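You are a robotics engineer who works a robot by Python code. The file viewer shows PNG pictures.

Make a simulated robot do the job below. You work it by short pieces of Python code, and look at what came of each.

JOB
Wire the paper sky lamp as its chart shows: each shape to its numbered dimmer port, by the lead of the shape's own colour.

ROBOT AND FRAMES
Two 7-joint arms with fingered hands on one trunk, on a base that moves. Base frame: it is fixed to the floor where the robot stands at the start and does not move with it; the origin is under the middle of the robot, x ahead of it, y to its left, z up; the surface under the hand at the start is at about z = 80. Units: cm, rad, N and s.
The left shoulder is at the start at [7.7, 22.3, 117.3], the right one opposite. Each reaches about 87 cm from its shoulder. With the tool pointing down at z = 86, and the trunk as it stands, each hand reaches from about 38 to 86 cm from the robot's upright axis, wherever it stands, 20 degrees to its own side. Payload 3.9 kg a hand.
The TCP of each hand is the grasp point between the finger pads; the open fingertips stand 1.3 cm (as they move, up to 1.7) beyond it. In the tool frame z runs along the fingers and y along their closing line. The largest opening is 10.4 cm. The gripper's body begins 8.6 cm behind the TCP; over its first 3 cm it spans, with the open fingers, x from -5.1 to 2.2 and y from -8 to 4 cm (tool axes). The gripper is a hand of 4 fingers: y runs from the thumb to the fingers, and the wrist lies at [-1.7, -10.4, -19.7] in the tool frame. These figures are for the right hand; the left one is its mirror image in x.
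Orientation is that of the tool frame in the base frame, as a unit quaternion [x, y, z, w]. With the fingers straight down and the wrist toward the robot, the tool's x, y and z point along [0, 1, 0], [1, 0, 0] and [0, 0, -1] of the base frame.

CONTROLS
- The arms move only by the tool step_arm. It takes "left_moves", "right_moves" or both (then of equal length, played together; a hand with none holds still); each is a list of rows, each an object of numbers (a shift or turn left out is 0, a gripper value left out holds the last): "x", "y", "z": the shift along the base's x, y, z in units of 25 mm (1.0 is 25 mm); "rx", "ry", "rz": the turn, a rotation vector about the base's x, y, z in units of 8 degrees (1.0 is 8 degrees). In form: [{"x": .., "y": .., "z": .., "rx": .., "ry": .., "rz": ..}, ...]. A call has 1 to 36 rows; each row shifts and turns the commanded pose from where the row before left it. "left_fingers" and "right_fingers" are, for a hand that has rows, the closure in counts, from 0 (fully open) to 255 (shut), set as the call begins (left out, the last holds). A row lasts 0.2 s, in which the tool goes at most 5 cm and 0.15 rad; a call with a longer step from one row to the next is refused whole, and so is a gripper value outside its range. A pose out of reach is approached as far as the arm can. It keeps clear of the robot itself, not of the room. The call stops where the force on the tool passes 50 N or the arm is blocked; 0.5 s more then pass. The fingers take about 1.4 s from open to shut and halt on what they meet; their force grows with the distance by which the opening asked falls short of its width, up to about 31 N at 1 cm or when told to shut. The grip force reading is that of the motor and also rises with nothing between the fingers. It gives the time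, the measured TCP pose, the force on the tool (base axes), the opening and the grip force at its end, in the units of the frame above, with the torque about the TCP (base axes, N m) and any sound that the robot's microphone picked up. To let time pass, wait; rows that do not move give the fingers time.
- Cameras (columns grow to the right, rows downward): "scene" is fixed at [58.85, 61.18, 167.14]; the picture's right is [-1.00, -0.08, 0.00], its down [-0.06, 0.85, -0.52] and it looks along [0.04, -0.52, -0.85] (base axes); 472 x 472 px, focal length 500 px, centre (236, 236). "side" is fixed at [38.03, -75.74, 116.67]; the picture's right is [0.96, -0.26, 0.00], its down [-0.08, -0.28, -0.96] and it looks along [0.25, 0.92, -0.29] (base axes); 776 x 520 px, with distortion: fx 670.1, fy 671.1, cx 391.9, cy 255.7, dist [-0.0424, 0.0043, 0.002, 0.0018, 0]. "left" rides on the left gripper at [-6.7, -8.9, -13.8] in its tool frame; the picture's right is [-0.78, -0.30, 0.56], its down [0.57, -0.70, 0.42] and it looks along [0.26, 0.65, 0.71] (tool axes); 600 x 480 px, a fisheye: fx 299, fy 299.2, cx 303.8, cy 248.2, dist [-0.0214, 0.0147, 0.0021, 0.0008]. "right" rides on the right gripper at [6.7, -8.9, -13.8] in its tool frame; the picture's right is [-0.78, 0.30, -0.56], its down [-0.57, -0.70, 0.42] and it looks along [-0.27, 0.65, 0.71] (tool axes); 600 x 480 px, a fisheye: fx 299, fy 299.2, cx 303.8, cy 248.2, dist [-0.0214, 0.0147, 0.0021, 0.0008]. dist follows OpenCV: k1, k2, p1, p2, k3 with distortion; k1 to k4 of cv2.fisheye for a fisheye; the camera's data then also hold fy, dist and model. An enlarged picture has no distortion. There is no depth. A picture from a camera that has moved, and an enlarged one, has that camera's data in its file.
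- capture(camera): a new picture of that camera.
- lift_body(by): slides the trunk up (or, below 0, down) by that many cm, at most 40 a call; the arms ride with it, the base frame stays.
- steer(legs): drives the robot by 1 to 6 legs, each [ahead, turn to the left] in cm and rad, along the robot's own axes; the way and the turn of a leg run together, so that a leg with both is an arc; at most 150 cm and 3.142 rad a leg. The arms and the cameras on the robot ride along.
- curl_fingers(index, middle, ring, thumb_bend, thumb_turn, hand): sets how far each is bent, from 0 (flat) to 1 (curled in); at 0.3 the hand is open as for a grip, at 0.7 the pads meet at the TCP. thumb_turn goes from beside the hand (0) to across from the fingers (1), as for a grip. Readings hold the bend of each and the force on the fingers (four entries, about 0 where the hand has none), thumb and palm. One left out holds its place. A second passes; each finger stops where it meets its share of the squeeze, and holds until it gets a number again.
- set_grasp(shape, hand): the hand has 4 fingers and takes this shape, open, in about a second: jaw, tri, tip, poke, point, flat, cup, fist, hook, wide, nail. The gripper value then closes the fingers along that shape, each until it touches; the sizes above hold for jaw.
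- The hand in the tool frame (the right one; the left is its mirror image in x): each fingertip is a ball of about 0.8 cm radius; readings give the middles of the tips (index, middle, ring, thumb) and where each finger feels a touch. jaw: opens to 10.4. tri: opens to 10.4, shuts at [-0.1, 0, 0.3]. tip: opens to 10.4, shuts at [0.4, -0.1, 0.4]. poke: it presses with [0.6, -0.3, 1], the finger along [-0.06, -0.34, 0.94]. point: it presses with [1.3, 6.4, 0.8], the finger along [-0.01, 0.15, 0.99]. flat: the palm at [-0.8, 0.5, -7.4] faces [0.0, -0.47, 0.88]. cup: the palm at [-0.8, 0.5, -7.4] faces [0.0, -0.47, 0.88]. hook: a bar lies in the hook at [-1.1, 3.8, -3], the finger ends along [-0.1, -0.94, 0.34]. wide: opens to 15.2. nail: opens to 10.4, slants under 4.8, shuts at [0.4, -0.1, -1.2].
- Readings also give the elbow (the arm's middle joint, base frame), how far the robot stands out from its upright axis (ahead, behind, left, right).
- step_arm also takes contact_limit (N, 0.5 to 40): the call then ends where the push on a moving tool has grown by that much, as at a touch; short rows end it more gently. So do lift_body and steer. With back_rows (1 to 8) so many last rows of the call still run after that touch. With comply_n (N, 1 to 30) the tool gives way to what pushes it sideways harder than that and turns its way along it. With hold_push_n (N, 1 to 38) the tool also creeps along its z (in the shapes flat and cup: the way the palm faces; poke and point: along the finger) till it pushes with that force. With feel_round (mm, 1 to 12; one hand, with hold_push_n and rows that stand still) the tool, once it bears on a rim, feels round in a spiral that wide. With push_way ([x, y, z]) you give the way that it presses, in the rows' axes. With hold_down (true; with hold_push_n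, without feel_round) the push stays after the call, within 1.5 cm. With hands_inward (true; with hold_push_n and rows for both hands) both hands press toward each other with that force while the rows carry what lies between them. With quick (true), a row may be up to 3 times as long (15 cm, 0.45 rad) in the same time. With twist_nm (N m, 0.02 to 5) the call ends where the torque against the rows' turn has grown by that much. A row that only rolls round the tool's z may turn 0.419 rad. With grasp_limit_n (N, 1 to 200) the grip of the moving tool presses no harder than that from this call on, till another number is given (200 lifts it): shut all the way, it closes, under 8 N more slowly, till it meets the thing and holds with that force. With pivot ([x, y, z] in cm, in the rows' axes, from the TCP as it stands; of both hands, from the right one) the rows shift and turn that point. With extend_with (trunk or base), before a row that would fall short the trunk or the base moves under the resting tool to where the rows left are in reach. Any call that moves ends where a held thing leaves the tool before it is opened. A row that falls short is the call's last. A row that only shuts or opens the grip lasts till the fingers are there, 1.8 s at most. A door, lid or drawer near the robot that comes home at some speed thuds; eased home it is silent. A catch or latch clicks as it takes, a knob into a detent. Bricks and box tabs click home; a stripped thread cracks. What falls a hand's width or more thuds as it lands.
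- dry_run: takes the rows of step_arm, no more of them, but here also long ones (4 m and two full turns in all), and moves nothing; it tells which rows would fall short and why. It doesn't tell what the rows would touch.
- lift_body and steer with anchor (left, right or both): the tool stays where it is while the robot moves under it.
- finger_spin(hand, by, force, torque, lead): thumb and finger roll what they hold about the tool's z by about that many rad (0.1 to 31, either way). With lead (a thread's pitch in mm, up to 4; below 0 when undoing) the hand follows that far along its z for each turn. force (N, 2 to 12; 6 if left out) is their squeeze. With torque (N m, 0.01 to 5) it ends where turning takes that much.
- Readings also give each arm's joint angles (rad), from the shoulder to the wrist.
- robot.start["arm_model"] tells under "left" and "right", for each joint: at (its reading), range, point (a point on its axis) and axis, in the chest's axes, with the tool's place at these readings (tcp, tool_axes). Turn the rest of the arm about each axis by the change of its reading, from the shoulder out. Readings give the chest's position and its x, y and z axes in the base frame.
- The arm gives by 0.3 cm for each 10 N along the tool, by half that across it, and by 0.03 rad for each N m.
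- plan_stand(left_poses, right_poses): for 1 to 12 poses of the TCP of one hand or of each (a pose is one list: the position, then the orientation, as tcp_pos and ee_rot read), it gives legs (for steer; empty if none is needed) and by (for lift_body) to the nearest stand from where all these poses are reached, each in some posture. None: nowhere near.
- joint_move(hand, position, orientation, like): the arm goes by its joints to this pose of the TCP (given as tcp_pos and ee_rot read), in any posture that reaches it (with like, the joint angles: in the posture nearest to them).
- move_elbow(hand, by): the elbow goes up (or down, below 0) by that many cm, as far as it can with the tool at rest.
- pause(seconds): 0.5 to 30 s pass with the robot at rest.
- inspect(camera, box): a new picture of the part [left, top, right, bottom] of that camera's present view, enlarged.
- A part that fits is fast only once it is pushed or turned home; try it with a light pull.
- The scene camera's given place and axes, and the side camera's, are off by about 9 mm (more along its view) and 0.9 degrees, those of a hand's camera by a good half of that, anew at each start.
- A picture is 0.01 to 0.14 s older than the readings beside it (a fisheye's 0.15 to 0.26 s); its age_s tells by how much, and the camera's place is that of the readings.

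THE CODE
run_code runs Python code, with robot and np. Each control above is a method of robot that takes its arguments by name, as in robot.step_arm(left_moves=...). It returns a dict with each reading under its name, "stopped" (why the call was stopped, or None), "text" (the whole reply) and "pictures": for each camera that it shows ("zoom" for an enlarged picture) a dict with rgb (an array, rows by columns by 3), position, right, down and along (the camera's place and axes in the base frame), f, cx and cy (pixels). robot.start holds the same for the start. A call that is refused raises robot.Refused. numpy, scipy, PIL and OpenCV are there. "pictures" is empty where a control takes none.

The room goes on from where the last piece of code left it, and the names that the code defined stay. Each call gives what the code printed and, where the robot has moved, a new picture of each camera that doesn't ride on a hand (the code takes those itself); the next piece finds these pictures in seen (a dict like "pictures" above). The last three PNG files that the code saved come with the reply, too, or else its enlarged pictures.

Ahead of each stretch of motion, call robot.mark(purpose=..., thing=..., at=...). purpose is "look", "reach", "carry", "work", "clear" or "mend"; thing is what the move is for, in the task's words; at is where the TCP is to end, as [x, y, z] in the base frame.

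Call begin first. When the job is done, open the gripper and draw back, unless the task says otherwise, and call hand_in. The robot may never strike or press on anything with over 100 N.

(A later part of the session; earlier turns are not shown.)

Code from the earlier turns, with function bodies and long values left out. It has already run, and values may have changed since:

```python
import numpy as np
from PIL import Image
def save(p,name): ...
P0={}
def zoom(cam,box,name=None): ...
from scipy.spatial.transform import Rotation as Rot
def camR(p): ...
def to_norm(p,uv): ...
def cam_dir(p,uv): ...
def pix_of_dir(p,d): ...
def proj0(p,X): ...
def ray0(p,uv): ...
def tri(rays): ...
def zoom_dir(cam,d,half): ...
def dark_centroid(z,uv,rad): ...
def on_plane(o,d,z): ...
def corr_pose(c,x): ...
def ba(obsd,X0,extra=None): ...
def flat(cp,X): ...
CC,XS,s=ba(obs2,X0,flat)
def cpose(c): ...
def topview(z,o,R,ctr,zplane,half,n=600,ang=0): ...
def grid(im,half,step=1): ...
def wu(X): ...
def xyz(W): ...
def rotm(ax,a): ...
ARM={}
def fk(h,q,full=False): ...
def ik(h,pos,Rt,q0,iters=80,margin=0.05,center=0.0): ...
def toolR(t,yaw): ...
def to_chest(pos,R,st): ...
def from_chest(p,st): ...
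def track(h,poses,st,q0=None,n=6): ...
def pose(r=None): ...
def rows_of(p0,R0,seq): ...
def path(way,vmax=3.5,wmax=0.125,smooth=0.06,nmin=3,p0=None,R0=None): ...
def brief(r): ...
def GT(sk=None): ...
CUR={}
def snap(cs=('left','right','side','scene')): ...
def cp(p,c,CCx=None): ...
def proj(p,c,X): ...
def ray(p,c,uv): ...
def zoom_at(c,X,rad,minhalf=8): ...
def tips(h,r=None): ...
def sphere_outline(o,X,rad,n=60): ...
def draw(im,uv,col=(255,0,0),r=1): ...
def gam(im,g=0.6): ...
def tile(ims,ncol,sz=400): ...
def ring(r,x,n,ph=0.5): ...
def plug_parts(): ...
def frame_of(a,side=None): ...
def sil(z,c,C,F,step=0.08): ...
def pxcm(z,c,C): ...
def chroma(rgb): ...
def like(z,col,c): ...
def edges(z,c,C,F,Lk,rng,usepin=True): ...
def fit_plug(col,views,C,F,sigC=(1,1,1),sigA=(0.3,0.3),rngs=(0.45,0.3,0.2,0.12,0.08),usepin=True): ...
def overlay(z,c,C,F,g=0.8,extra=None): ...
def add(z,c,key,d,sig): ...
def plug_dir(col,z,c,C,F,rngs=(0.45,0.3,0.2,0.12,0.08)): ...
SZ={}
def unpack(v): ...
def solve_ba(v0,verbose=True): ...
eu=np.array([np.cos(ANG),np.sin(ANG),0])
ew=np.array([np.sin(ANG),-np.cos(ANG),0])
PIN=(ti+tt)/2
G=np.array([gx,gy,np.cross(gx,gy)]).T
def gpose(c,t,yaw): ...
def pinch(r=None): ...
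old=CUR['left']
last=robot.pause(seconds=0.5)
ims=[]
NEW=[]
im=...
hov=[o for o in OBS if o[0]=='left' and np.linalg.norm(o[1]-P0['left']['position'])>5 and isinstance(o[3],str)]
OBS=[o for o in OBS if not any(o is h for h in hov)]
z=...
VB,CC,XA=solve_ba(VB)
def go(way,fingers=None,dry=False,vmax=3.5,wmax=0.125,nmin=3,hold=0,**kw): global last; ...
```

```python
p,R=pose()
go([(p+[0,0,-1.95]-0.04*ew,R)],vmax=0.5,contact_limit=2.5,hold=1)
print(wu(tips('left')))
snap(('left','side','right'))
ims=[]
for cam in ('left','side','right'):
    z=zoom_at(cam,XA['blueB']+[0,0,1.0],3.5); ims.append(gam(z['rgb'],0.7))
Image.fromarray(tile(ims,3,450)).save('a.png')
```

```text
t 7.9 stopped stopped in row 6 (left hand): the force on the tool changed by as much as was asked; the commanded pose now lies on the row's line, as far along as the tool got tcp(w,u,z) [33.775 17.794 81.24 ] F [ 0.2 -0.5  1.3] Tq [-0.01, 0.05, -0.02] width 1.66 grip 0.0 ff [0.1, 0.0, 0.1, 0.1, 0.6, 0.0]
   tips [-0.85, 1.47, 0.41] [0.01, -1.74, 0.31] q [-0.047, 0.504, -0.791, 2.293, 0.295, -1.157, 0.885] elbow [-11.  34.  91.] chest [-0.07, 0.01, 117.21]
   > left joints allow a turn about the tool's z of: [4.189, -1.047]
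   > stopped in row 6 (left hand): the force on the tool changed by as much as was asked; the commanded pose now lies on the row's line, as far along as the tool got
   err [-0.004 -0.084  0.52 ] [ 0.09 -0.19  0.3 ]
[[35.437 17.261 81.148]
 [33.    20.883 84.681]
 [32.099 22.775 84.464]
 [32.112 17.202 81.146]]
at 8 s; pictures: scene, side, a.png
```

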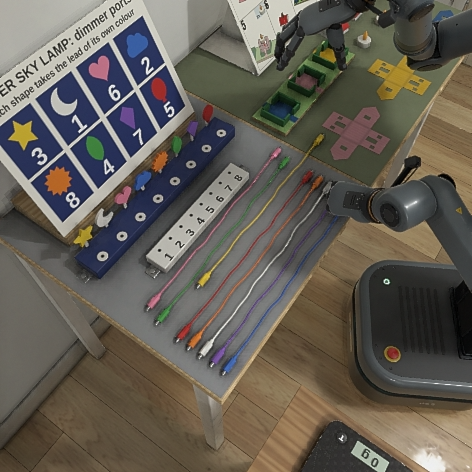

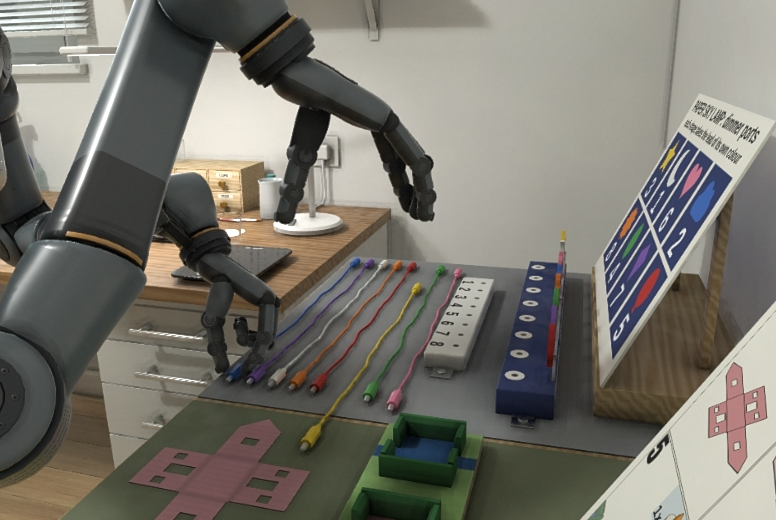

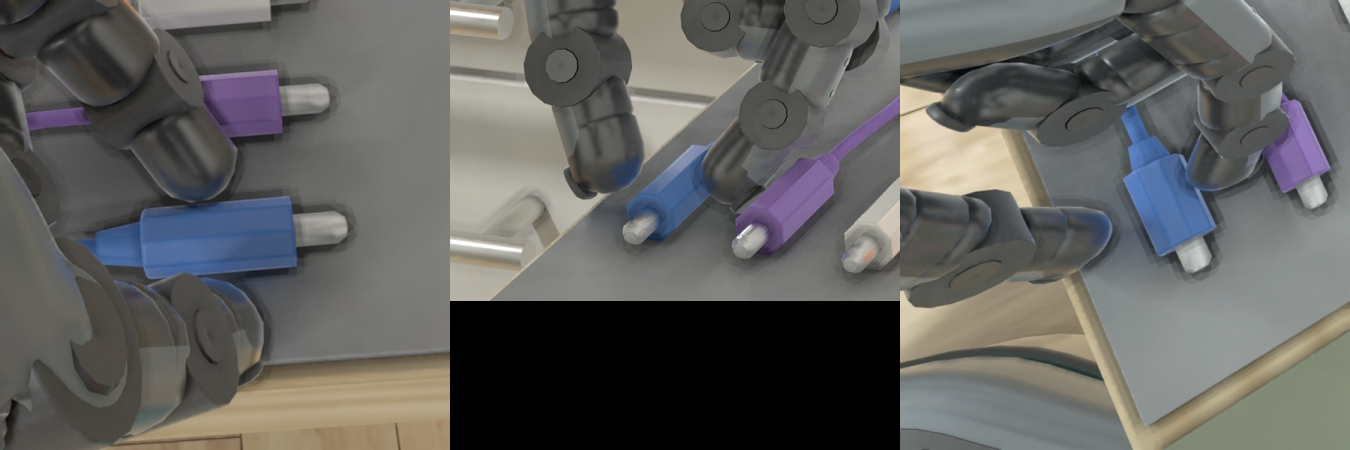

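```python
print(last['text'])
snap()
vs=[(zoom_at(c,XA['blueB']+[0,0,0.3],2.8),c) for c in ('left','side','right')]
C,F,info,E=fit_plug('blue',vs,XA['blueB'],frame_of(-eu),sigA=(0.05,0.2)); print(wu(C),wu(F[:,0]),info)
ims=[]
for z,c in vs[1:]:
    im=overlay(z,c,C,F,0.6)
    for X in tips('left')[[0,3]]: draw(im,proj(z,c,sphere_outline(cp(z,c)[0],X,0.8)))
    ims.append(im)
Image.fromarray(tile(ims,2,700)).save('a.png')
```

```text
time_s: 7.9
left_tcp_pos: [38.14, -1.65, 81.24]
left_ee_rot: [0.76, 0.596, -0.232, 0.114]
left_wrist_force: [-0.1, -0.5, 1.3]
left_wrist_torque: [-0.01, 0.05, -0.02]
left_gripper_width: 1.66
left_grip_force: 0.0
left_shape: tip
left_bend: [0.65, 0.93, 0.95, 0.64, 1.0]
left_finger forces: [0.1, 0.0, 0.1, 0.1, 0.6, 0.0]
left_fingertips: [[-0.85, 1.47, 0.41], [1.09, -0.31, -4.55], [3.01, -0.67, -5.34], [0.01, -1.74, 0.31]]
left_touch: [-, -, -, [0.58, -1.88, 1.19]]
left_joint angles: [-0.047, 0.504, -0.791, 2.293, 0.295, -1.157, 0.885]
left_elbow: [7.91, 34.44, 90.92]
right_tcp_pos: [49.32, -17.79, 102.78]
right_ee_rot: [0.707, 0.707, 0.0, 0.0]
right_wrist_force: [-1.1, -0.6, 0.5]
right_wrist_torque: [-0.02, 0.01, 0.01]
right_gripper_width: 10.37
right_grip_force: 0.1
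right_shape: jaw
right_bend: [0.3, 0.3, 0.3, 0.3, 0.98]
right_finger forces: [0.0, 0.1, 0.1, 0.0, 0.0, 0.0]
right_fingertips: [[1.2, 5.81, 0.31], [-1.12, 6.03, 0.35], [-3.52, 5.9, -0.03], [-0.01, -6.04, 0.14]]
right_joint angles: [0.438, 0.517, -0.278, 2.393, 0.401, -1.998, 0.702]
right_elbow: [22.66, -34.75, 95.99]
left joints allow a turn about the tool's z of: [4.189, -1.047]
trunk travel left (down, up): [-62.5, 31.5]
robot x, y, heading: [0.07, 0.15, 0.0]
stands out: [57.1, 23.5, 42.0, 42.0]
chest position: [-0.07, 0.01, 117.21]
chest axes: [[1.0, 0.0, 0.0], [0.0, 1.0, 0.0001], [0.0, -0.0001, 1.0]]
stopped in row 6 (left hand): the force on the tool changed by as much as was asked; the commanded pose now lies on the row's line, as far along as the tool got
[34.088 16.936 80.58 ] [ 0.01  -0.999 -0.03 ] [('left', 101, 0.04), ('side', 59, 0.014), ('right', 102, 0.015)]
at 8 s; pictures: a.png
```

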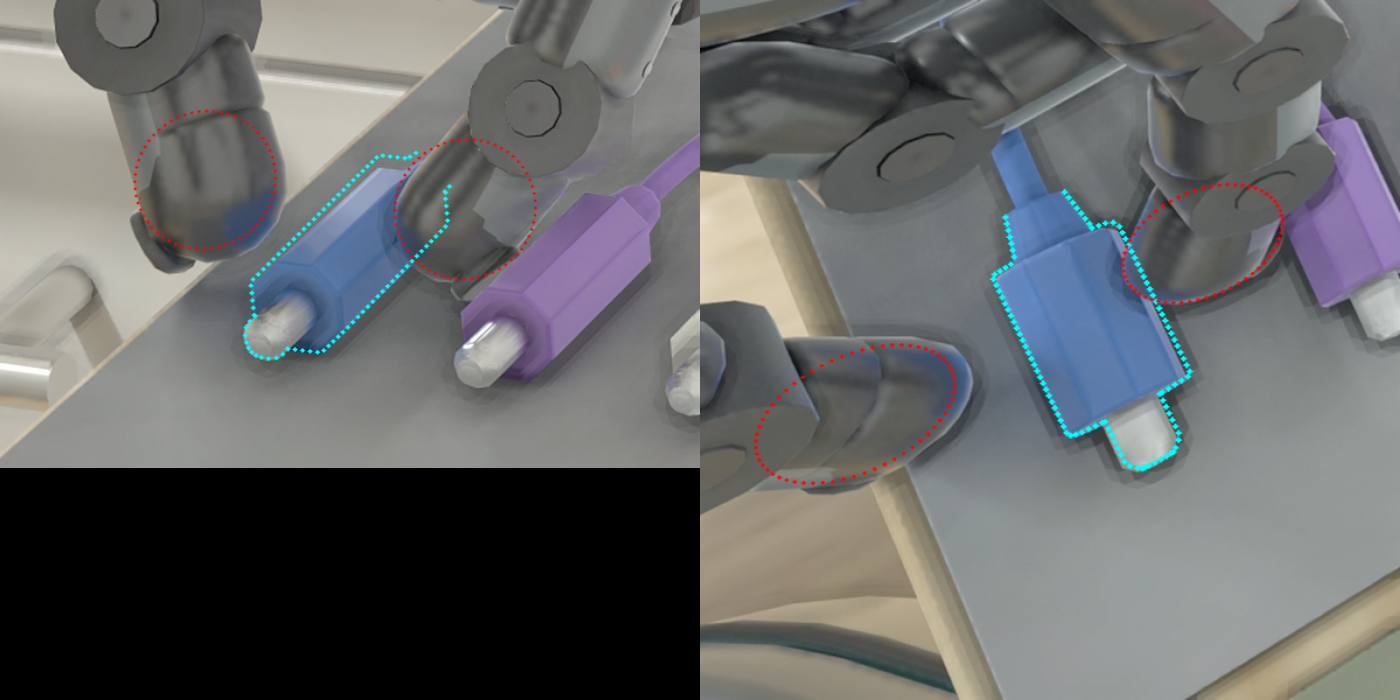

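```python
def still(n,fingers=None,**kw):
    global last
    if fingers is not None: kw['left_fingers']=int(fingers)
    last=robot.step_arm(left_moves=[dict(x=0.0)]*n,**kw); brief(last); print('   touch',last.get('left_touch')); return last
p,R=pose()
last=robot.step_arm(left_moves=[dict(z=-0.04)]+[dict(x=0.0)]*3,left_fingers=255,grasp_limit_n=20); brief(last); print(last.get('left_touch'))
def measure(col,C,F,cs=('left','side','right'),rad=2.8,sigC=(0.6,0.6,0.6),sigA=(0.3,0.3),extra=None,name='a.png',rngs=(0.45,0.3,0.2,0.12,0.08),sz=450):
    snap(cs); vs=[(zoom_at(c,C+0.3*F[:,0],rad),c) for c in cs]; vs=[v for v in vs if v[0] is not None]
    C,F,info,E=fit_plug(col,vs,C,F,sigC=sigC,sigA=sigA,rngs=rngs)
    print('plug',wu(C),'axis',wu(F[:,0]),info)
    Image.fromarray(tile([overlay(z,c,C,F,0.7,extra) for z,c in vs],len(vs) if len(vs)<4 else 2,sz)).save(name)
    global VS; VS=vs
    return C,F
def inhand(C,F):
    p,R=pose(); Ct=R.T@(C-p); Ft=R.T@F
    T=np.array(last['left_fingertips']); m=(T[0]+T[3])/2
    a=G.T@Ft[:,0]; print('   in hand: pinch in plug axes',Ft.T@(m-Ct),'tilt',np.degrees(np.arctan2(a[2],abs(a[0]))).round(1),'skew',np.degrees(np.arcsin(a[1])).round(1))
    return Ct,Ft
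C,F=measure('blue',C-0.2*ew,frame_of(-eu)); Ct,Ft=inhand(C,F)
```

```text
t 9.2 stopped None tcp(w,u,z) [33.778 17.749 81.29 ] F [-0.5 -1.   4.3] Tq [-0.03, 0.05, 0.01] width 0.56 grip 5.2 ff [4.6, 0.1, 0.1, 0.0, 6.2, 0.0]
   tips [-0.71, 0.73, 0.41] [-0.04, -1.04, 0.29] q [-0.049, 0.504, -0.791, 2.295, 0.295, -1.154, 0.885] elbow [-11.  34.  91.] chest [-0.09, -0.0, 117.22]
   > left joints allow a turn about the tool's z of: [4.189, -1.047]
[[-0.45, 0.52, 0.69], None, None, [0.14, -0.68, 0.69]]
plug [33.824 16.935 80.59 ] axis [-0.056 -0.998 -0.038] [('left', 59, 0.03), ('side', 60, 0.012), ('right', 84, 0.012)]
   in hand: pinch in plug axes [-0.307 -0.096  0.584] tilt 32.0 skew -3.2
at 9 s; pictures: scene, side, a.png
```

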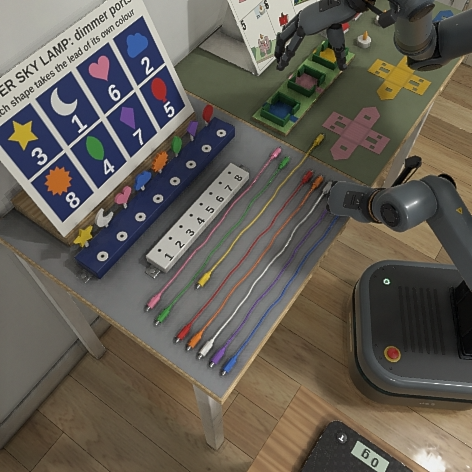

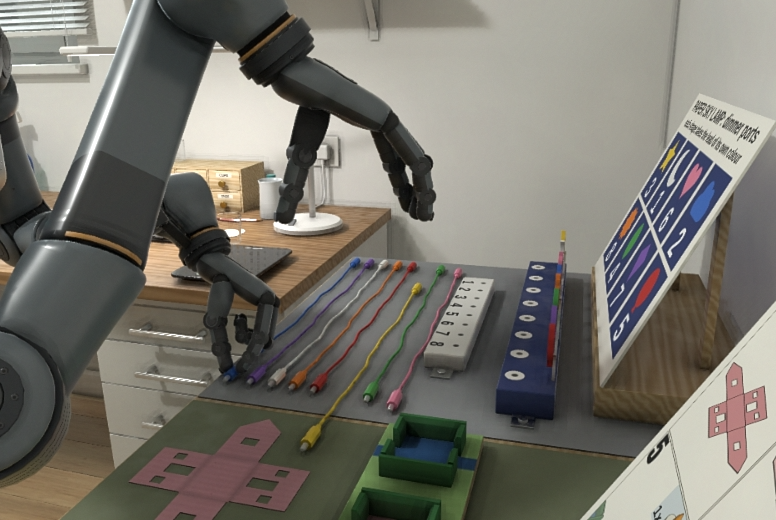

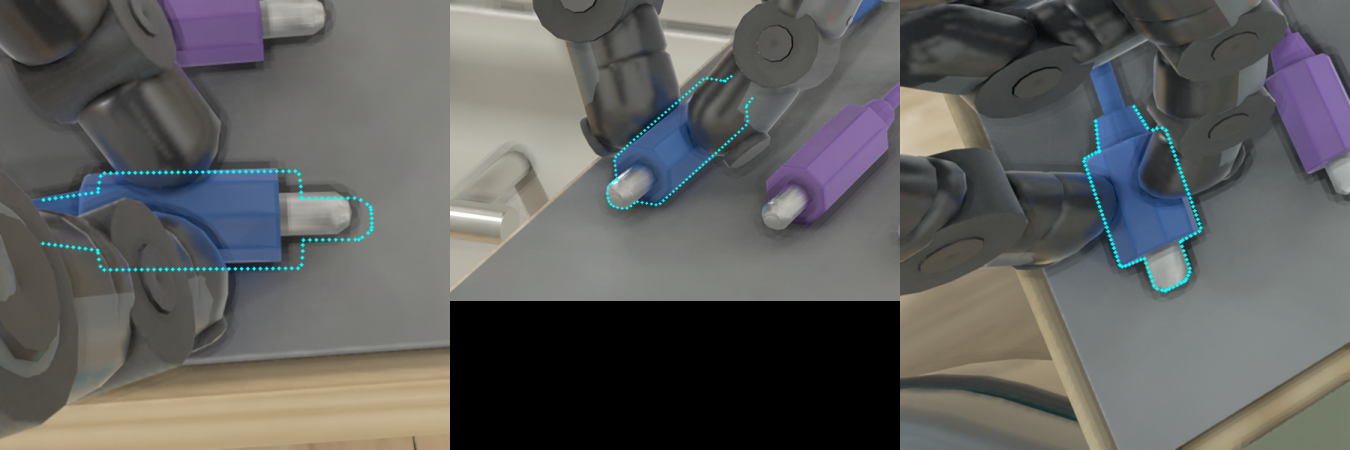

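```python
print(last['text'])
snap()
print({a:b for a,b in CUR['left'].items() if a!='rgb'})
ims=[]; NEW=[]
for col in ['purple','white','orange','red','green','pink','yellow']:
    k=col+'B'; z=zoom_at('left',XA[k],3); d,info,C2,F2=plug_dir(col,z,'left',XA[k],frame_of(-eu),rngs=(0.6,0.45,0.3,0.2,0.12,0.08))
    print(k,info,wu(C2-XA[k])); ims.append(overlay(z,'left',XA[k],frame_of(-eu))); NEW.append((z,k,d,0.03/np.linalg.norm(XA[k]-z['position'])))
z=zoom_at('left',C,3); im=overlay(z,'left',C,F,0.7)
for X in tips('left')[[0,3]]: draw(im,proj(z,'left',sphere_outline(cp(z,'left')[0],X,0.8)))
ims.append(im)
Image.fromarray(tile(ims,4,330)).save('a.png')
z=zoom_at('side',C+[0,0,0.5],2.2); im=gam(z['rgb'],0.6)
for X in tips('left')[[0,3]]: draw(im,proj(z,'side',sphere_outline(cp(z,'side')[0],X,0.8)))
Image.fromarray(im).save('b.png')
```

```text
time_s: 9.2
left_tcp_pos: [38.12, -1.69, 81.29]
left_ee_rot: [0.761, 0.596, -0.232, 0.114]
left_wrist_force: [-0.9, -0.6, 4.3]
left_mean force: [-1.0, 0.42, 4.17]
left_wrist_torque: [-0.03, 0.05, 0.01]
left_gripper_width: 0.56
left_grip_force: 5.2
left_shape: tip
left_bend: [0.7, 0.95, 0.97, 0.68, 1.0]
left_finger forces: [4.6, 0.1, 0.1, 0.0, 6.2, 0.0]
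left_fingertips: [[-0.71, 0.73, 0.41], [1.0, -0.28, -4.85], [3.01, -0.6, -5.7], [-0.04, -1.04, 0.29]]
left_touch: [[-0.45, 0.52, 0.69], -, -, [0.14, -0.68, 0.69]]
left_joint angles: [-0.049, 0.504, -0.791, 2.295, 0.295, -1.154, 0.885]
left_elbow: [7.91, 34.44, 90.92]
right_tcp_pos: [49.3, -17.8, 102.79]
right_ee_rot: [0.707, 0.707, 0.0, 0.0]
right_wrist_force: [0.1, 0.4, -0.1]
right_mean force: [-0.01, 0.22, -0.12]
right_wrist_torque: [-0.02, 0.0, 0.01]
right_gripper_width: 10.37
right_grip_force: 0.0
right_shape: jaw
right_bend: [0.3, 0.3, 0.3, 0.3, 0.98]
right_finger forces: [0.1, 0.0, 0.1, 0.1, 0.0, 0.1]
right_fingertips: [[1.2, 5.81, 0.31], [-1.12, 6.03, 0.35], [-3.52, 5.9, -0.03], [-0.01, -6.04, 0.14]]
right_joint angles: [0.438, 0.517, -0.278, 2.393, 0.401, -1.998, 0.702]
right_elbow: [22.66, -34.75, 95.99]
left joints allow a turn about the tool's z of: [4.189, -1.047]
trunk travel left (down, up): [-62.5, 31.5]
robot x, y, heading: [0.07, 0.15, 0.0]
stands out: [57.1, 23.5, 42.0, 42.0]
chest position: [-0.09, -0.0, 117.22]
chest axes: [[1.0, -0.0001, 0.0002], [0.0001, 1.0, 0.0001], [-0.0002, -0.0001, 1.0]]
{'position': array([31.51,  1.13, 97.36]), 'right': array([-0.546, -0.835, -0.071]), 'down': array([-0.66 ,  0.481, -0.577]), 'along': array([ 0.516, -0.268, -0.814]), 'f': 299.0, 'cx': 303.8, 'cy': 248.2, 'fy': 299.2, 'dist': array([-0.021,  0.015,  0.002,  0.001]), 'model': 'fisheye', 'age_s': 0.178}
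purpleB [('left', 75, 0.009)] [ 0.127  0.244 -0.   ]
whiteB [('left', 122, 0.016)] [ 0.16   0.262 -0.001]
orangeB [('left', 130, 0.008)] [ 0.14   0.251 -0.   ]
redB [('left', 129, 0.012)] [ 0.128  0.248 -0.   ]
greenB [('left', 119, 0.019)] [ 0.11   0.258 -0.001]
pinkB [('left', 114, 0.011)] [ 0.104  0.268 -0.   ]
yellowB [('left', 120, 0.012)] [ 0.115  0.293 -0.001]
at 9 s; pictures: a.png, b.png
```

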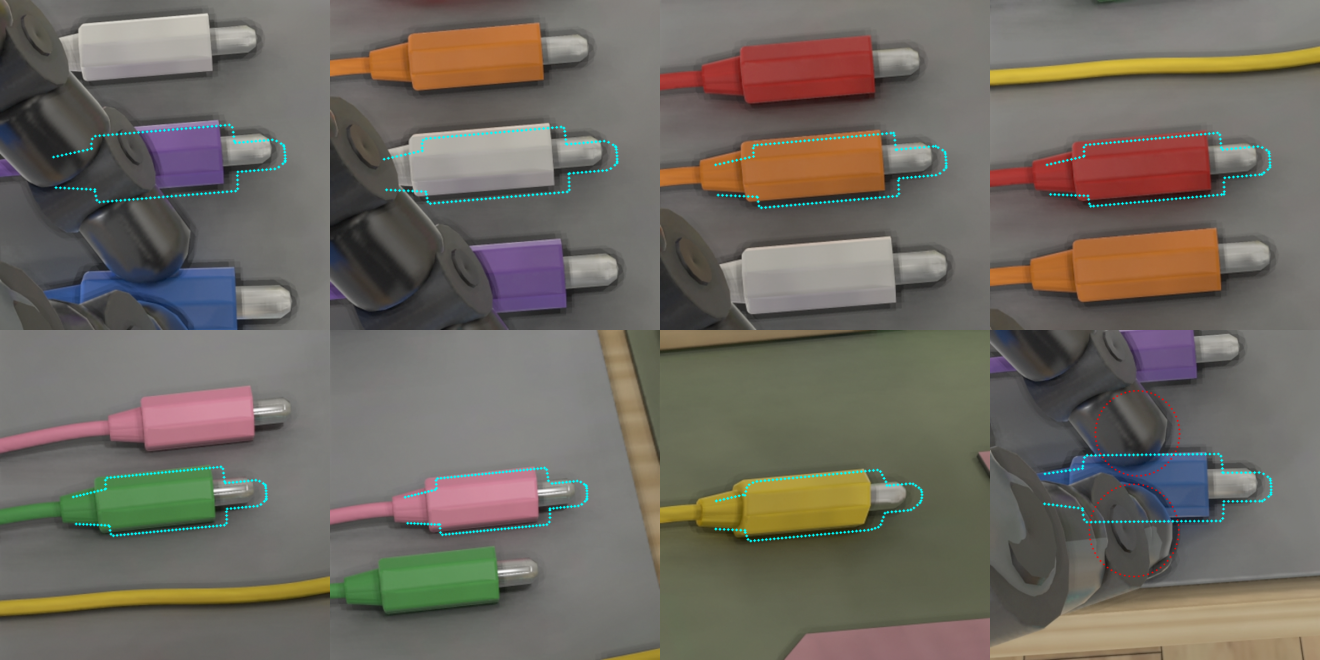

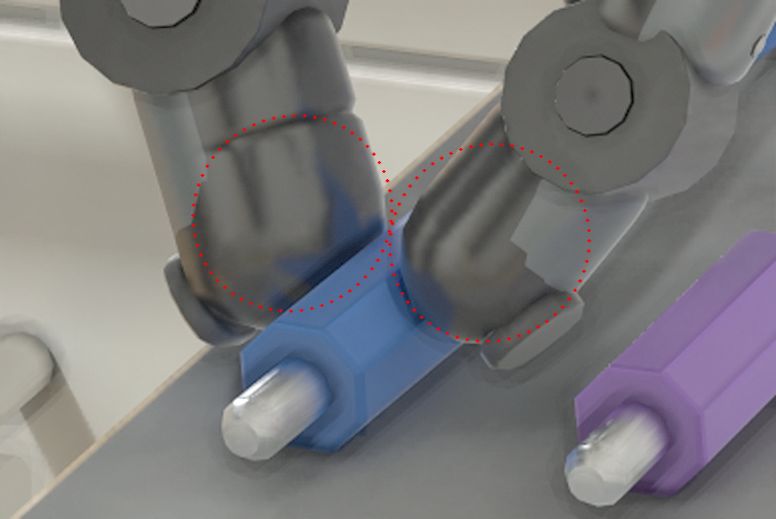

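```python
p,R=pose()
print('cam from tcp',p+R@np.array([-6.7,-8.9,-13.8]),CUR['left']['position'])
robot.mark(purpose='carry',thing='blue lead, right plug',at=[float(v) for v in XA['D2']+[0,0,2]])
go([(p+[0,0,2.0],R)],vmax=0.8,hold=2); print(last.get('left_touch'))
p,R=pose()
C,F=measure('blue',p+R@Ct,R@Ft,cs=('side','right','left')); Ct,Ft=inhand(C,F)
```

```text
cam from tcp [31.355  1.15  97.436] [31.51  1.13 97.36]
t 10.6 stopped stopped in row 5 (left hand): the held thing left the tool; the commanded pose is now the measured one tcp(w,u,z) [33.759 17.761 82.45 ] F [0.5 0.3 0.7] Tq [0.0, 0.0, -0.01] width 0.0 grip 13.7 ff [0.0, 0.0, 0.1, 0.0, 0.0, 0.1]
   tips [-0.7, 0.35, 0.38] [0.02, -0.66, 0.22] q [-0.038, 0.503, -0.784, 2.325, 0.302, -1.194, 0.894] elbow [-11.  34.  91.] chest [-0.05, 0.01, 117.22]
   > left joints allow a turn about the tool's z of: [4.189, -1.047]
   > stopped in row 5 (left hand): the held thing left the tool; the commanded pose is now the measured one
   err [-0.019  0.012 -0.84 ] [-0.03 -0.01 -0.09]
None
plug [33.806 17.    80.547] axis [-0.124 -0.992 -0.017] [('side', 79, 0.023), ('right', 64, 0.011), ('left', 65, 0.026)]
   in hand: pinch in plug axes [-0.307 -0.132  1.821] tilt 30.9 skew -7.0
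at 11 s; pictures: scene, side, a.png
```

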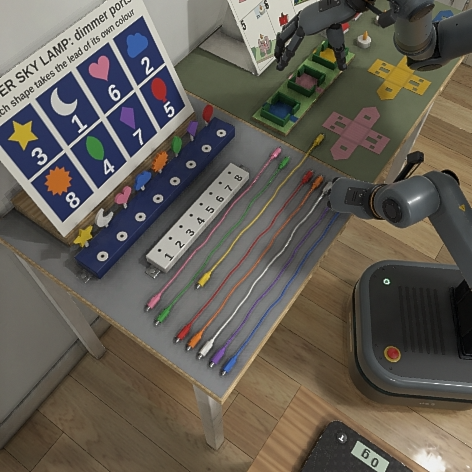

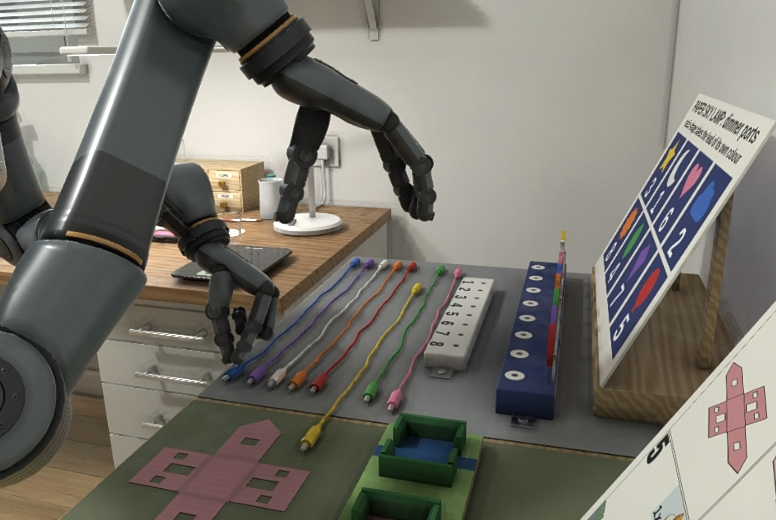

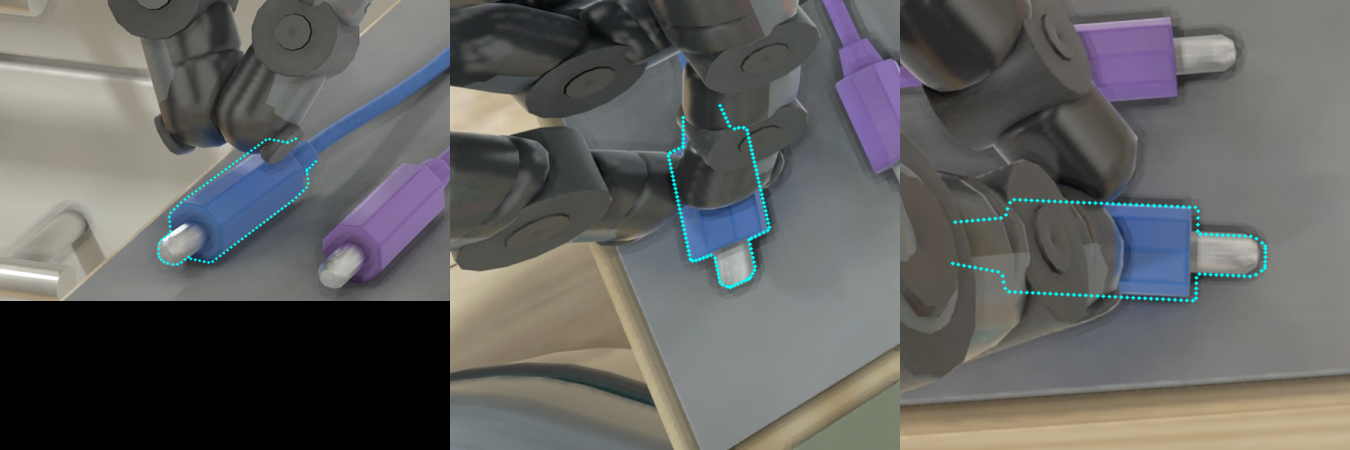

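```python
BL=(C.copy(),F.copy())
robot.mark(purpose='mend',thing='blue lead, right plug',at=[float(v) for v in pose()[0]+[0,0,2.2]])
p,R=pose()
go([(p+[0,0,2.2],R)],vmax=1.5)
last=robot.set_grasp(shape='nail',hand='left'); brief(last); print(last['left_fingertips'],last['left_bend'])
snap()
for h,rd,pics in (('left',robot.start,P0),('right',robot.start,P0),('left',last,CUR),('right',last,CUR)):
    R=Rot.from_quat(rd[h+'_ee_rot']).as_matrix(); p=np.array(rd[h+'_tcp_pos'])
    print(h,R.T@(pics[h]['position']-p),np.degrees(Rot.from_matrix(R.T@camR(pics[h])).as_rotvec()))
save(zoom_at('side',pose()[0]+[0,0,3],7),'a.png')
```

```text
t 11.9 stopped None tcp(w,u,z) [33.716 17.817 84.65 ] F [-0.3 -0.2  0.4] Tq [0.04, -0.01, 0.0] width 0.0 grip 20.1 ff [0.0, 0.1, 0.0, 0.0, 0.0, 0.1]
   tips [-0.63, -0.5, -0.01] [0.5, 0.32, -0.11] q [-0.012, 0.497, -0.768, 2.372, 0.319, -1.26, 0.913] elbow [-10.  34.  91.] chest [-0.06, 0.01, 117.22]
   > left joints allow a turn about the tool's z of: [4.189, -0.873]
   err [-0.044  0.055  0.   ] [-0.  0.  0.]
t 12.8 stopped None tcp(w,u,z) [33.724 17.822 84.63 ] F [-1.1  0.4 -0.3] Tq [-0.01, 0.0, -0.01] width 9.27 grip 0.1 ff [0.0, 0.0, 0.0, 0.0, 0.1, 0.0]
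   tips [-1.16, 5.19, 0.43] [0.03, -5.19, 0.28] q [-0.012, 0.497, -0.768, 2.372, 0.321, -1.26, 0.913] elbow [-10.  34.  91.] chest [-0.06, 0.01, 117.22]
[[-1.16, 5.19, 0.43], [1.16, -0.34, -4.8], [2.94, -0.67, -5.56], [0.03, -5.19, 0.28]] [0.34, 0.94, 0.96, 0.36, 0.98]
left [ -6.87  -8.88 -13.8 ] [ -36.029  -47.048 -139.943]
right [  6.64  -8.78 -13.85] [-35.982  47.008 139.844]
left [ -6.734  -8.914 -13.683] [ -36.041  -47.143 -139.884]
right [  6.64  -8.77 -13.85] [-35.973  47.007 139.844]
at 13 s; pictures: scene, side, a.png
```

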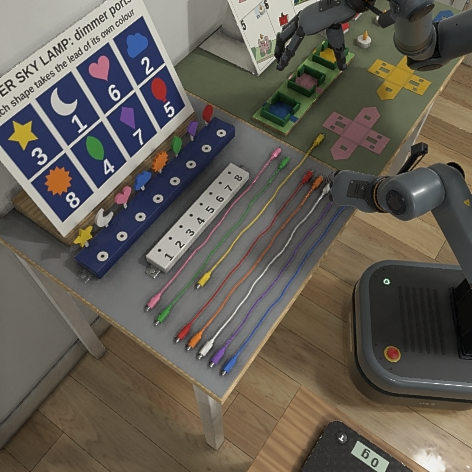

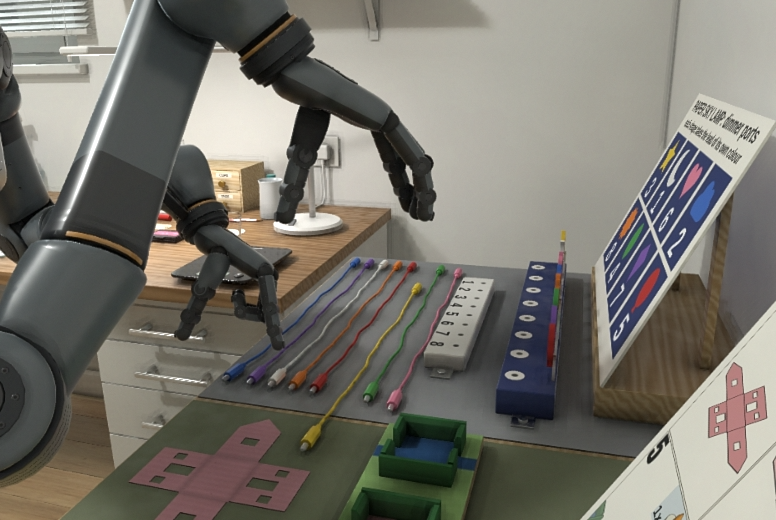

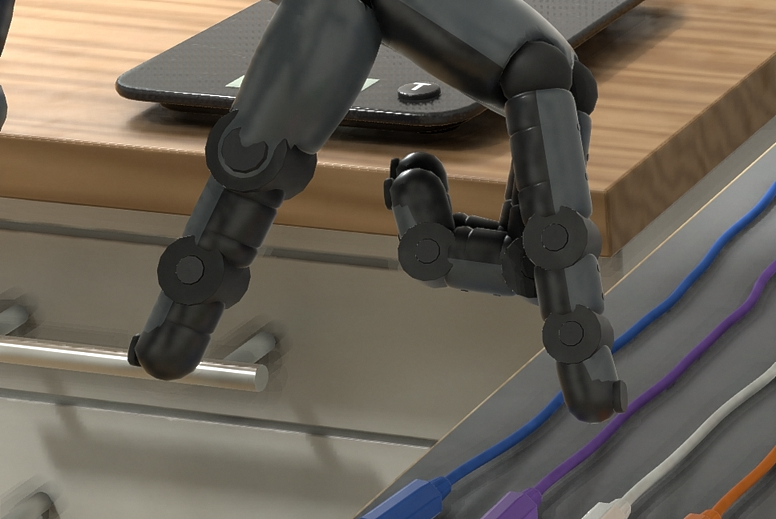

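```python
robot.mark(purpose='reach',thing='blue lead, right plug',at=[float(v) for v in BL[0]])
still(2,fingers=202); print(last['left_fingertips'],last['left_bend'])
snap()
z=zoom_at('side',pinch()+[0,0,1.5],4); im=gam(z['rgb'],0.6)
for X in tips('left')[[0,3]]: draw(im,proj(z,'side',sphere_outline(cp(z,'side')[0],X,0.8)))
Image.fromarray(im).save('a.png'); ZS=z
ims=[]
for c in ('left','right','scene'):
    z=zoom_at(c,pinch()+[0,0,0.5],4); im=gam(z['rgb'],0.6)
    for X in tips('left')[[0,3]]: draw(im,proj(z,c,sphere_outline(cp(z,c)[0],X,0.8)))
    ims.append(im)
Image.fromarray(tile(ims,3,450)).save('b.png')
print(wu(tips('left')))
```

```text
t 15.3 stopped None tcp(w,u,z) [33.716 17.817 84.63 ] F [-0.2 -0.1 -0.8] Tq [0.01, -0.02, 0.02] width 2.09 grip 0.1 ff [0.0, 0.0, 0.0, 0.0, 0.0, 0.0]
   tips [-0.86, 1.62, -1.21] [-0.08, -1.99, -1.32] q [-0.012, 0.497, -0.768, 2.372, 0.321, -1.26, 0.913] elbow [-10.  34.  91.] chest [-0.06, 0.01, 117.22]
   > left joints allow a turn about the tool's z of: [4.189, -0.873]
   touch None
[[-0.86, 1.62, -1.21], [1.16, -0.36, -4.47], [2.99, -0.73, -5.45], [-0.08, -1.99, -1.32]] [0.72, 0.93, 0.95, 0.5, 1.0]
[[35.46  18.116 85.932]
 [32.882 20.913 87.973]
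 [31.993 22.825 87.965]
 [31.772 17.903 86.017]]
at 15 s; pictures: scene, side, a.png, b.png
```

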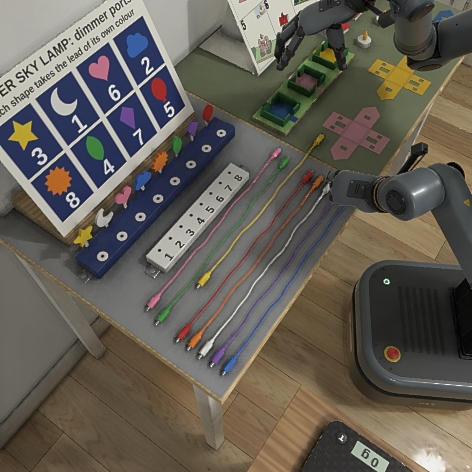

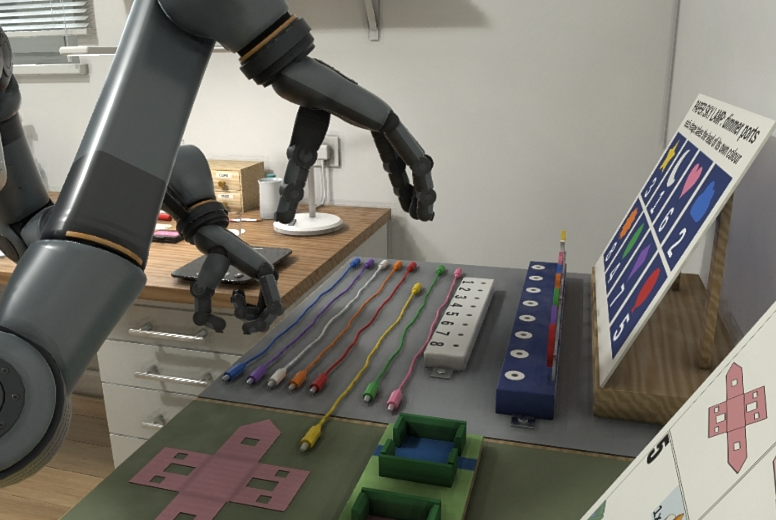

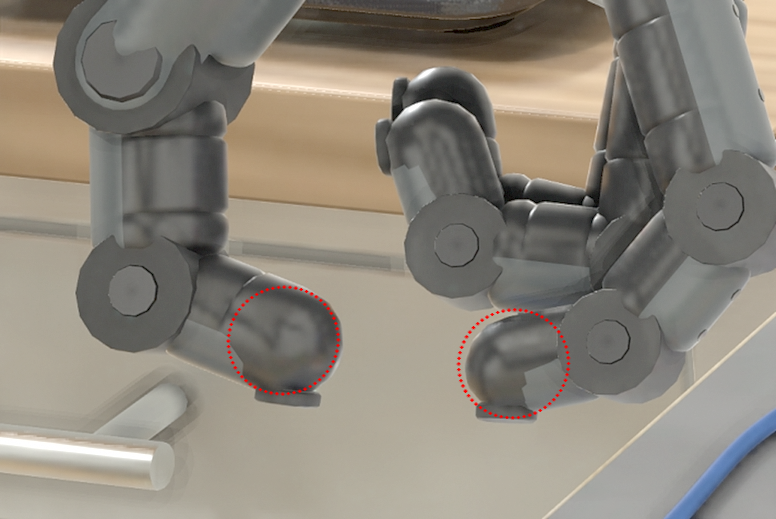

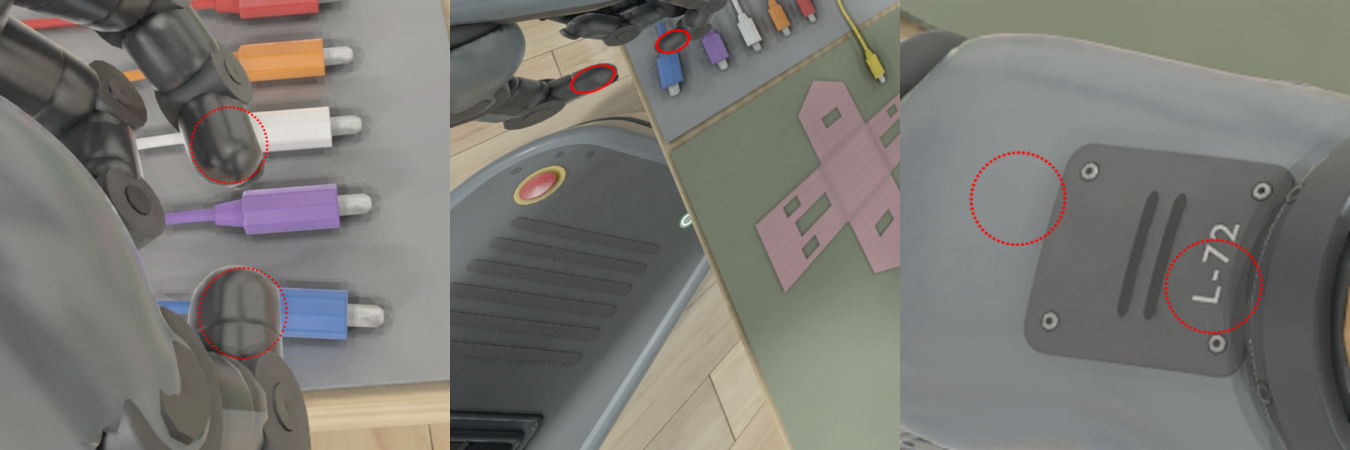

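```python
MX=np.diag([-1.,1,1])
GH={'left':G,'right':MX@G@MX}; PH={'left':PIN,'right':MX@PIN}
def hpose(h,c,t,yaw):
    R=toolR(t,yaw)@GH[h].T
    return np.asarray(c)-R@PH[h],R
rs=np.random.RandomState(0)
def postures(h,pos,R,st,n=14):
    p1,Rb=to_chest(pos,R,st); m=ARM[h]['rng']; out=[]
    for i in range(n):
        q0=ARM[h]['at']+rs.randn(7)*np.array([.5,.4,.8,.5,1.2,.6,1.2]) if i else ARM[h]['at']
        q,e1,e2=ik(h,p1,Rb,np.clip(q0,m[:,0]+.1,m[:,1]-.1),iters=60,center=0.08)
        if e1<0.1 and e2<0.01:
            P=from_chest(fk(h,q,True)[2],st); mg=np.minimum(q-m[:,0],m[:,1]-q).min()
            out.append((mg,wu(P[3]),wu(P[5]),q))
    return sorted(out,key=lambda o:-o[0])
for st in [(0,0,0,117.2),(11,0,0,117.2),(8,12,-0.2,117.2)]:
    print('stand',st)
    for nm,c,t,yaw in [('blueB',XA['blueB'],-52,0),('pinkB',XA['pinkB'],-52,0),('yellowB',XA['yellowB'],-52,0),('D1',XA['D1']+[0,0,1.6],38,-30),('D5',XA['D5']+[0,0,1.6],38,-30),('D5',XA['D5']+[0,0,1.6],38,-80),('D8',XA['D8']+[0,0,1.6],38,-80)]:
        o=postures('right',*hpose('right',c,t,yaw),st)
        print('  ',nm,yaw,len(o),[] if not o else ('%.2f'%o[0][0],o[0][1].round(0),o[0][2].round(0),o[0][3].round(2)))
```

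```text
stand (0, 0, 0, 117.2)
   blueB 0 3 ('0.10', array([ 32.,  12., 118.]), array([23., 33., 92.]), array([ 1.76, -0.15, -2.11,  1.47,  1.85, -1.9 ,  2.28]))
   pinkB 0 10 ('0.11', array([26.,  2., 95.]), array([43., 31., 92.]), array([ 0.56, -0.29, -0.34,  0.83, -1.15, -1.89,  0.95]))
   yellowB 0 13 ('0.15', array([17., -6., 90.]), array([37., 22., 92.]), array([ 0.08, -0.24, -0.44,  1.38, -1.38, -1.85,  0.77]))
   D1 -30 0 []
   D5 -30 14 ('0.38', array([36., -1., 99.]), array([ 43.,  33., 100.]), array([ 0.86,  0.08, -0.99,  1.12, -0.02, -1.52,  2.62]))
   D5 -80 0 []
   D8 -80 2 ('0.25', array([ 41.,   4., 113.]), array([ 45.,  36., 100.]), array([ 1.46,  0.18, -1.77,  1.07,  1.28, -1.76, -2.62]))
stand (11, 0, 0, 117.2)
   blueB 0 3 ('0.15', array([ 39.,  18., 119.]), array([23., 33., 92.]), array([ 1.84, -0.23, -2.02,  1.7 ,  2.04, -1.85,  2.57]))
   pinkB 0 14 ('0.17', array([ 50.,  11., 120.]), array([43., 31., 92.]), array([ 1.71,  0.19, -2.2 ,  1.71,  1.61, -1.83,  2.25]))
   yellowB 0 14 ('0.19', array([ 51.,   9., 121.]), array([37., 22., 92.]), array([ 1.72,  0.29, -2.23,  2.09,  1.63, -1.82,  2.56]))
   D1 -30 10 ('0.17', array([ 41.,  12., 103.]), array([ 43.,  47., 100.]), array([ 1.07, -0.17, -1.21,  0.84,  0.18, -1.55,  2.83]))
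   D5 -30 13 ('0.31', array([37.,  0., 92.]), array([ 43.,  33., 100.]), array([ 0.45, -0.  , -0.88,  1.5 , -0.44, -1.7 ,  2.46]))
   D5 -80 4 ('0.23', array([ 45.,  15., 114.]), array([ 45.,  47., 100.]), array([ 1.56, -0.04, -1.83,  1.01,  1.48, -1.78, -2.49]))
   D8 -80 3 ('0.27', array([ 52.,   7., 119.]), array([ 45.,  36., 100.]), array([ 1.6 ,  0.34, -1.87,  1.63,  1.47, -1.74, -2.23]))
stand (8, 12, -0.2, 117.2)
   blueB 0 13 ('0.15', array([ 37.,  17., 120.]), array([23., 33., 92.]), array([ 1.78, -0.03, -2.11,  1.92,  1.72, -1.86,  2.5 ]))
   pinkB 0 12 ('0.22', array([21.,  5., 90.]), array([43., 31., 92.]), array([ 0.24, -0.16, -0.54,  1.26, -1.2 , -1.79,  0.76]))
   yellowB 0 13 ('0.30', array([13., -2., 88.]), array([37., 22., 92.]), array([-0.13, -0.04, -0.57,  1.68, -1.31, -1.71,  0.67]))
   D1 -30 13 ('0.24', array([ 33.,  14., 102.]), array([ 43.,  47., 100.]), array([ 1.  , -0.16, -1.11,  0.87,  0.05, -1.41,  2.62]))
   D5 -30 14 ('0.48', array([30.,  2., 93.]), array([ 43.,  33., 100.]), array([ 0.51,  0.07, -0.85,  1.49, -0.32, -1.53,  2.32]))
   D5 -80 5 ('0.31', array([ 38.,  15., 114.]), array([ 45.,  47., 100.]), array([ 1.54, -0.  , -1.84,  1.02,  1.32, -1.7 , -2.67]))
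   D8 -80 14 ('0.09', array([24., 10., 94.]), array([ 45.,  36., 100.]), array([ 0.47, -0.28, -0.5 ,  1.21, -0.76, -1.91,  2.74]))
at 15 s; pictures: none, as the robot has not moved
```

```python
import time as _t
t0=_t.time()
tests=[('right','blueB',XA['blueB'],-52,0),('right','pinkB',XA['pinkB'],-52,0),('right','yellowB',XA['yellowB'],-52,0),('right','D1',XA['D1']+[0,0,1.6],38,-20),('right','D8',XA['D8']+[0,0,1.6],38,-20),
       ('left','blueA',XA['blueA'],52,0),('left','L1',XA['L1']+[0,0,1.6],-38,55),('left','L8',XA['L8']+[0,0,1.6],-38,55)]
for w_,u_,hd,zc in [(10,6,0,128),(10,14,-0.3,128),(10,16,-0.53,128),(14,16,-0.3,135),(14,16,0,135)]:
    b=xyz([w_,u_,0]); st=(b[0],b[1],hd,zc); print('stand',w_,u_,np.round(st,2))
    for h,nm,c,t,yaw in tests:
        o=postures(h,*hpose(h,c,t,yaw),st,n=6)
        print('  ',h,nm,len(o),[] if not o else ('%.2f'%o[0][0],o[0][1].round(0),o[0][3].round(2)))
print(_t.time()-t0)
```

```text
stand 10 6 [ 11.66   0.14   0.   128.  ]
   right blueB 0 []
   right pinkB 6 ('0.13', array([ 28.,   1., 101.]), array([ 0.16, -0.26, -0.54,  0.96, -1.2 , -1.88,  1.16]))
   right yellowB 5 ('0.20', array([ 20.,  -7., 100.]), array([-0.27, -0.16, -0.6 ,  1.37, -1.38, -1.8 ,  1.09]))
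   right D1 4 ('0.11', array([ 37.,  12., 110.]), array([ 0.86, -0.29, -1.13,  0.55, -0.13, -1.17,  2.74]))
   right D8 5 ('0.63', array([ 32., -12.,  99.]), array([ 0.03,  0.22, -0.82,  1.69, -0.58, -1.29,  2.34]))
   left blueA 4 ('0.84', array([ -5.,  50., 111.]), array([ 0.04,  1.04, -1.01,  1.68, -0.89, -0.99,  1.28]))
   left L1 6 ('0.88', array([ 18.,  47., 109.]), array([ 0.66,  0.48, -0.79,  1.03,  0.34, -0.62,  1.73]))
   left L8 6 ('0.49', array([ 22.,  36., 106.]), array([ 0.67,  0.09, -1.31,  1.28, -0.13, -1.19,  2.5 ]))
stand 10 14 [ 15.69   7.05  -0.3  128.  ]
   right blueB 2 ('0.07', array([ 12.,   2., 102.]), array([-0.37, -0.26, -1.05,  1.15, -1.45, -1.94,  1.23]))
   right pinkB 5 ('0.11', array([ 23.,   4., 101.]), array([ 0.06, -0.29, -0.66,  0.99, -1.34, -1.71,  1.07]))
   right yellowB 6 ('0.32', array([ 16.,  -4., 100.]), array([-0.26, -0.03, -0.77,  1.42, -1.35, -1.69,  1.02]))
   right D1 1 ('0.09', array([ 36.,  12., 109.]), array([ 0.83, -0.32, -1.38,  0.72, -0.05, -1.17,  2.71]))
   right D8 6 ('0.61', array([ 32., -12., 101.]), array([ 0.23,  0.38, -1.11,  1.73, -0.39, -1.25,  2.39]))
   left blueA 4 ('0.66', array([ -2.,  57., 112.]), array([-0.45,  0.99, -0.73,  1.85, -1.02, -1.19,  1.3 ]))
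   left L1 6 ('0.92', array([ 16.,  52., 103.]), array([ 0.16,  0.52, -0.35,  1.5 ,  0.05, -0.84,  1.76]))
   left L8 6 ('0.42', array([ 23.,  37., 101.]), array([ 0.32,  0.02, -0.96,  1.36, -0.49, -1.3 ,  2.39]))
stand 10 16 [ 16.7    8.78  -0.53 128.  ]
   right blueB 5 ('0.15', array([  8.,   4., 102.]), array([-0.43, -0.25, -1.11,  1.12, -1.58, -1.79,  1.17]))
   right pinkB 4 ('0.14', array([ 27.,   2., 102.]), array([ 0.37, -0.17, -1.23,  0.92, -0.73, -1.87,  1.19]))
   right yellowB 6 ('0.33', array([13., -2., 99.]), array([-0.19, -0.07, -0.87,  1.33, -1.38, -1.59,  0.98]))
   right D1 0 []
   right D8 6 ('0.53', array([ 23.,  -7., 100.]), array([ 0.16,  0.13, -1.05,  1.58, -0.47, -1.11,  2.11]))
   left blueA 3 ('0.55', array([  6.,  63., 116.]), array([-0.6 ,  1.12, -0.79,  1.92, -0.94, -1.42,  1.52]))
   left L1 6 ('0.83', array([ 16.,  55., 104.]), array([-0.13,  0.63, -0.17,  1.68,  0.02, -0.84,  1.89]))
   left L8 6 ('0.50', array([ 24.,  39., 100.]), array([ 0.17,  0.09, -0.8 ,  1.52, -0.58, -1.36,  2.4 ]))
stand 14 16 [ 20.16   6.77  -0.3  135.  ]
   right blueB 5 ('0.13', array([ 15.,   4., 109.]), array([-0.41, -0.28, -1.  ,  0.91, -1.43, -1.87,  1.48]))
   right pinkB 5 ('0.15', array([ 31.,   3., 107.]), array([ 0.18, -0.1 , -1.08,  0.88, -0.82, -1.85,  1.37]))
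   right yellowB 6 ('0.25', array([ 22.,  -5., 106.]), array([-0.21,  0.09, -0.94,  1.26, -1.15, -1.76,  1.28]))
   right D1 0 []
   right D8 6 ('0.63', array([ 27.,  -9., 106.]), array([-0.04,  0.26, -0.99,  1.57, -0.67, -1.02,  2.37]))
   left blueA 4 ('0.67', array([  5.,  60., 117.]), array([-0.27,  0.99, -1.08,  1.63, -1.03, -1.33,  1.55]))
   left L1 5 ('0.83', array([ 18.,  57., 112.]), array([ 0.12,  0.67, -0.63,  1.42, -0.11, -0.67,  2.17]))
   left L8 6 ('0.28', array([ 22.,  35., 107.]), array([ 0.12, -0.12, -0.89,  1.18, -0.78, -1.11,  2.45]))
stand 14 16 [ 20.16   6.77   0.   135.  ]
   right blueB 5 ('0.07', array([ 18.,   4., 109.]), array([-0.47, -0.25, -0.85,  1.05, -1.37, -1.93,  1.53]))
   right pinkB 4 ('0.21', array([ 26.,   5., 107.]), array([-0.17, -0.2 , -0.47,  1.09, -1.37, -1.68,  1.26]))
   right yellowB 5 ('0.33', array([ 21.,  -4., 108.]), array([-0.47,  0.01, -0.6 ,  1.39, -1.33, -1.67,  1.3 ]))
   right D1 6 ('0.29', array([ 39.,  11., 109.]), array([ 0.39, -0.09, -1.03,  0.98, -0.53, -1.22,  2.71]))
   right D8 6 ('0.61', array([ 28.,  -9., 108.]), array([-0.32,  0.29, -0.71,  1.73, -0.78, -0.99,  2.4 ]))
   left blueA 5 ('0.90', array([ -2.,  55., 113.]), array([-0.1 ,  0.82, -1.08,  1.55, -1.14, -1.11,  1.35]))
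   left L1 6 ('0.83', array([ 18.,  55., 113.]), array([ 0.5 ,  0.47, -0.99,  1.16, -0.03, -0.62,  2.17]))
   left L8 3 ('0.22', array([ 25.,  38., 110.]), array([ 0.51, -0.18, -1.41,  0.95, -0.36, -1.13,  2.66]))
5.621667861938477
at 15 s; pictures: none, as the robot has not moved
```

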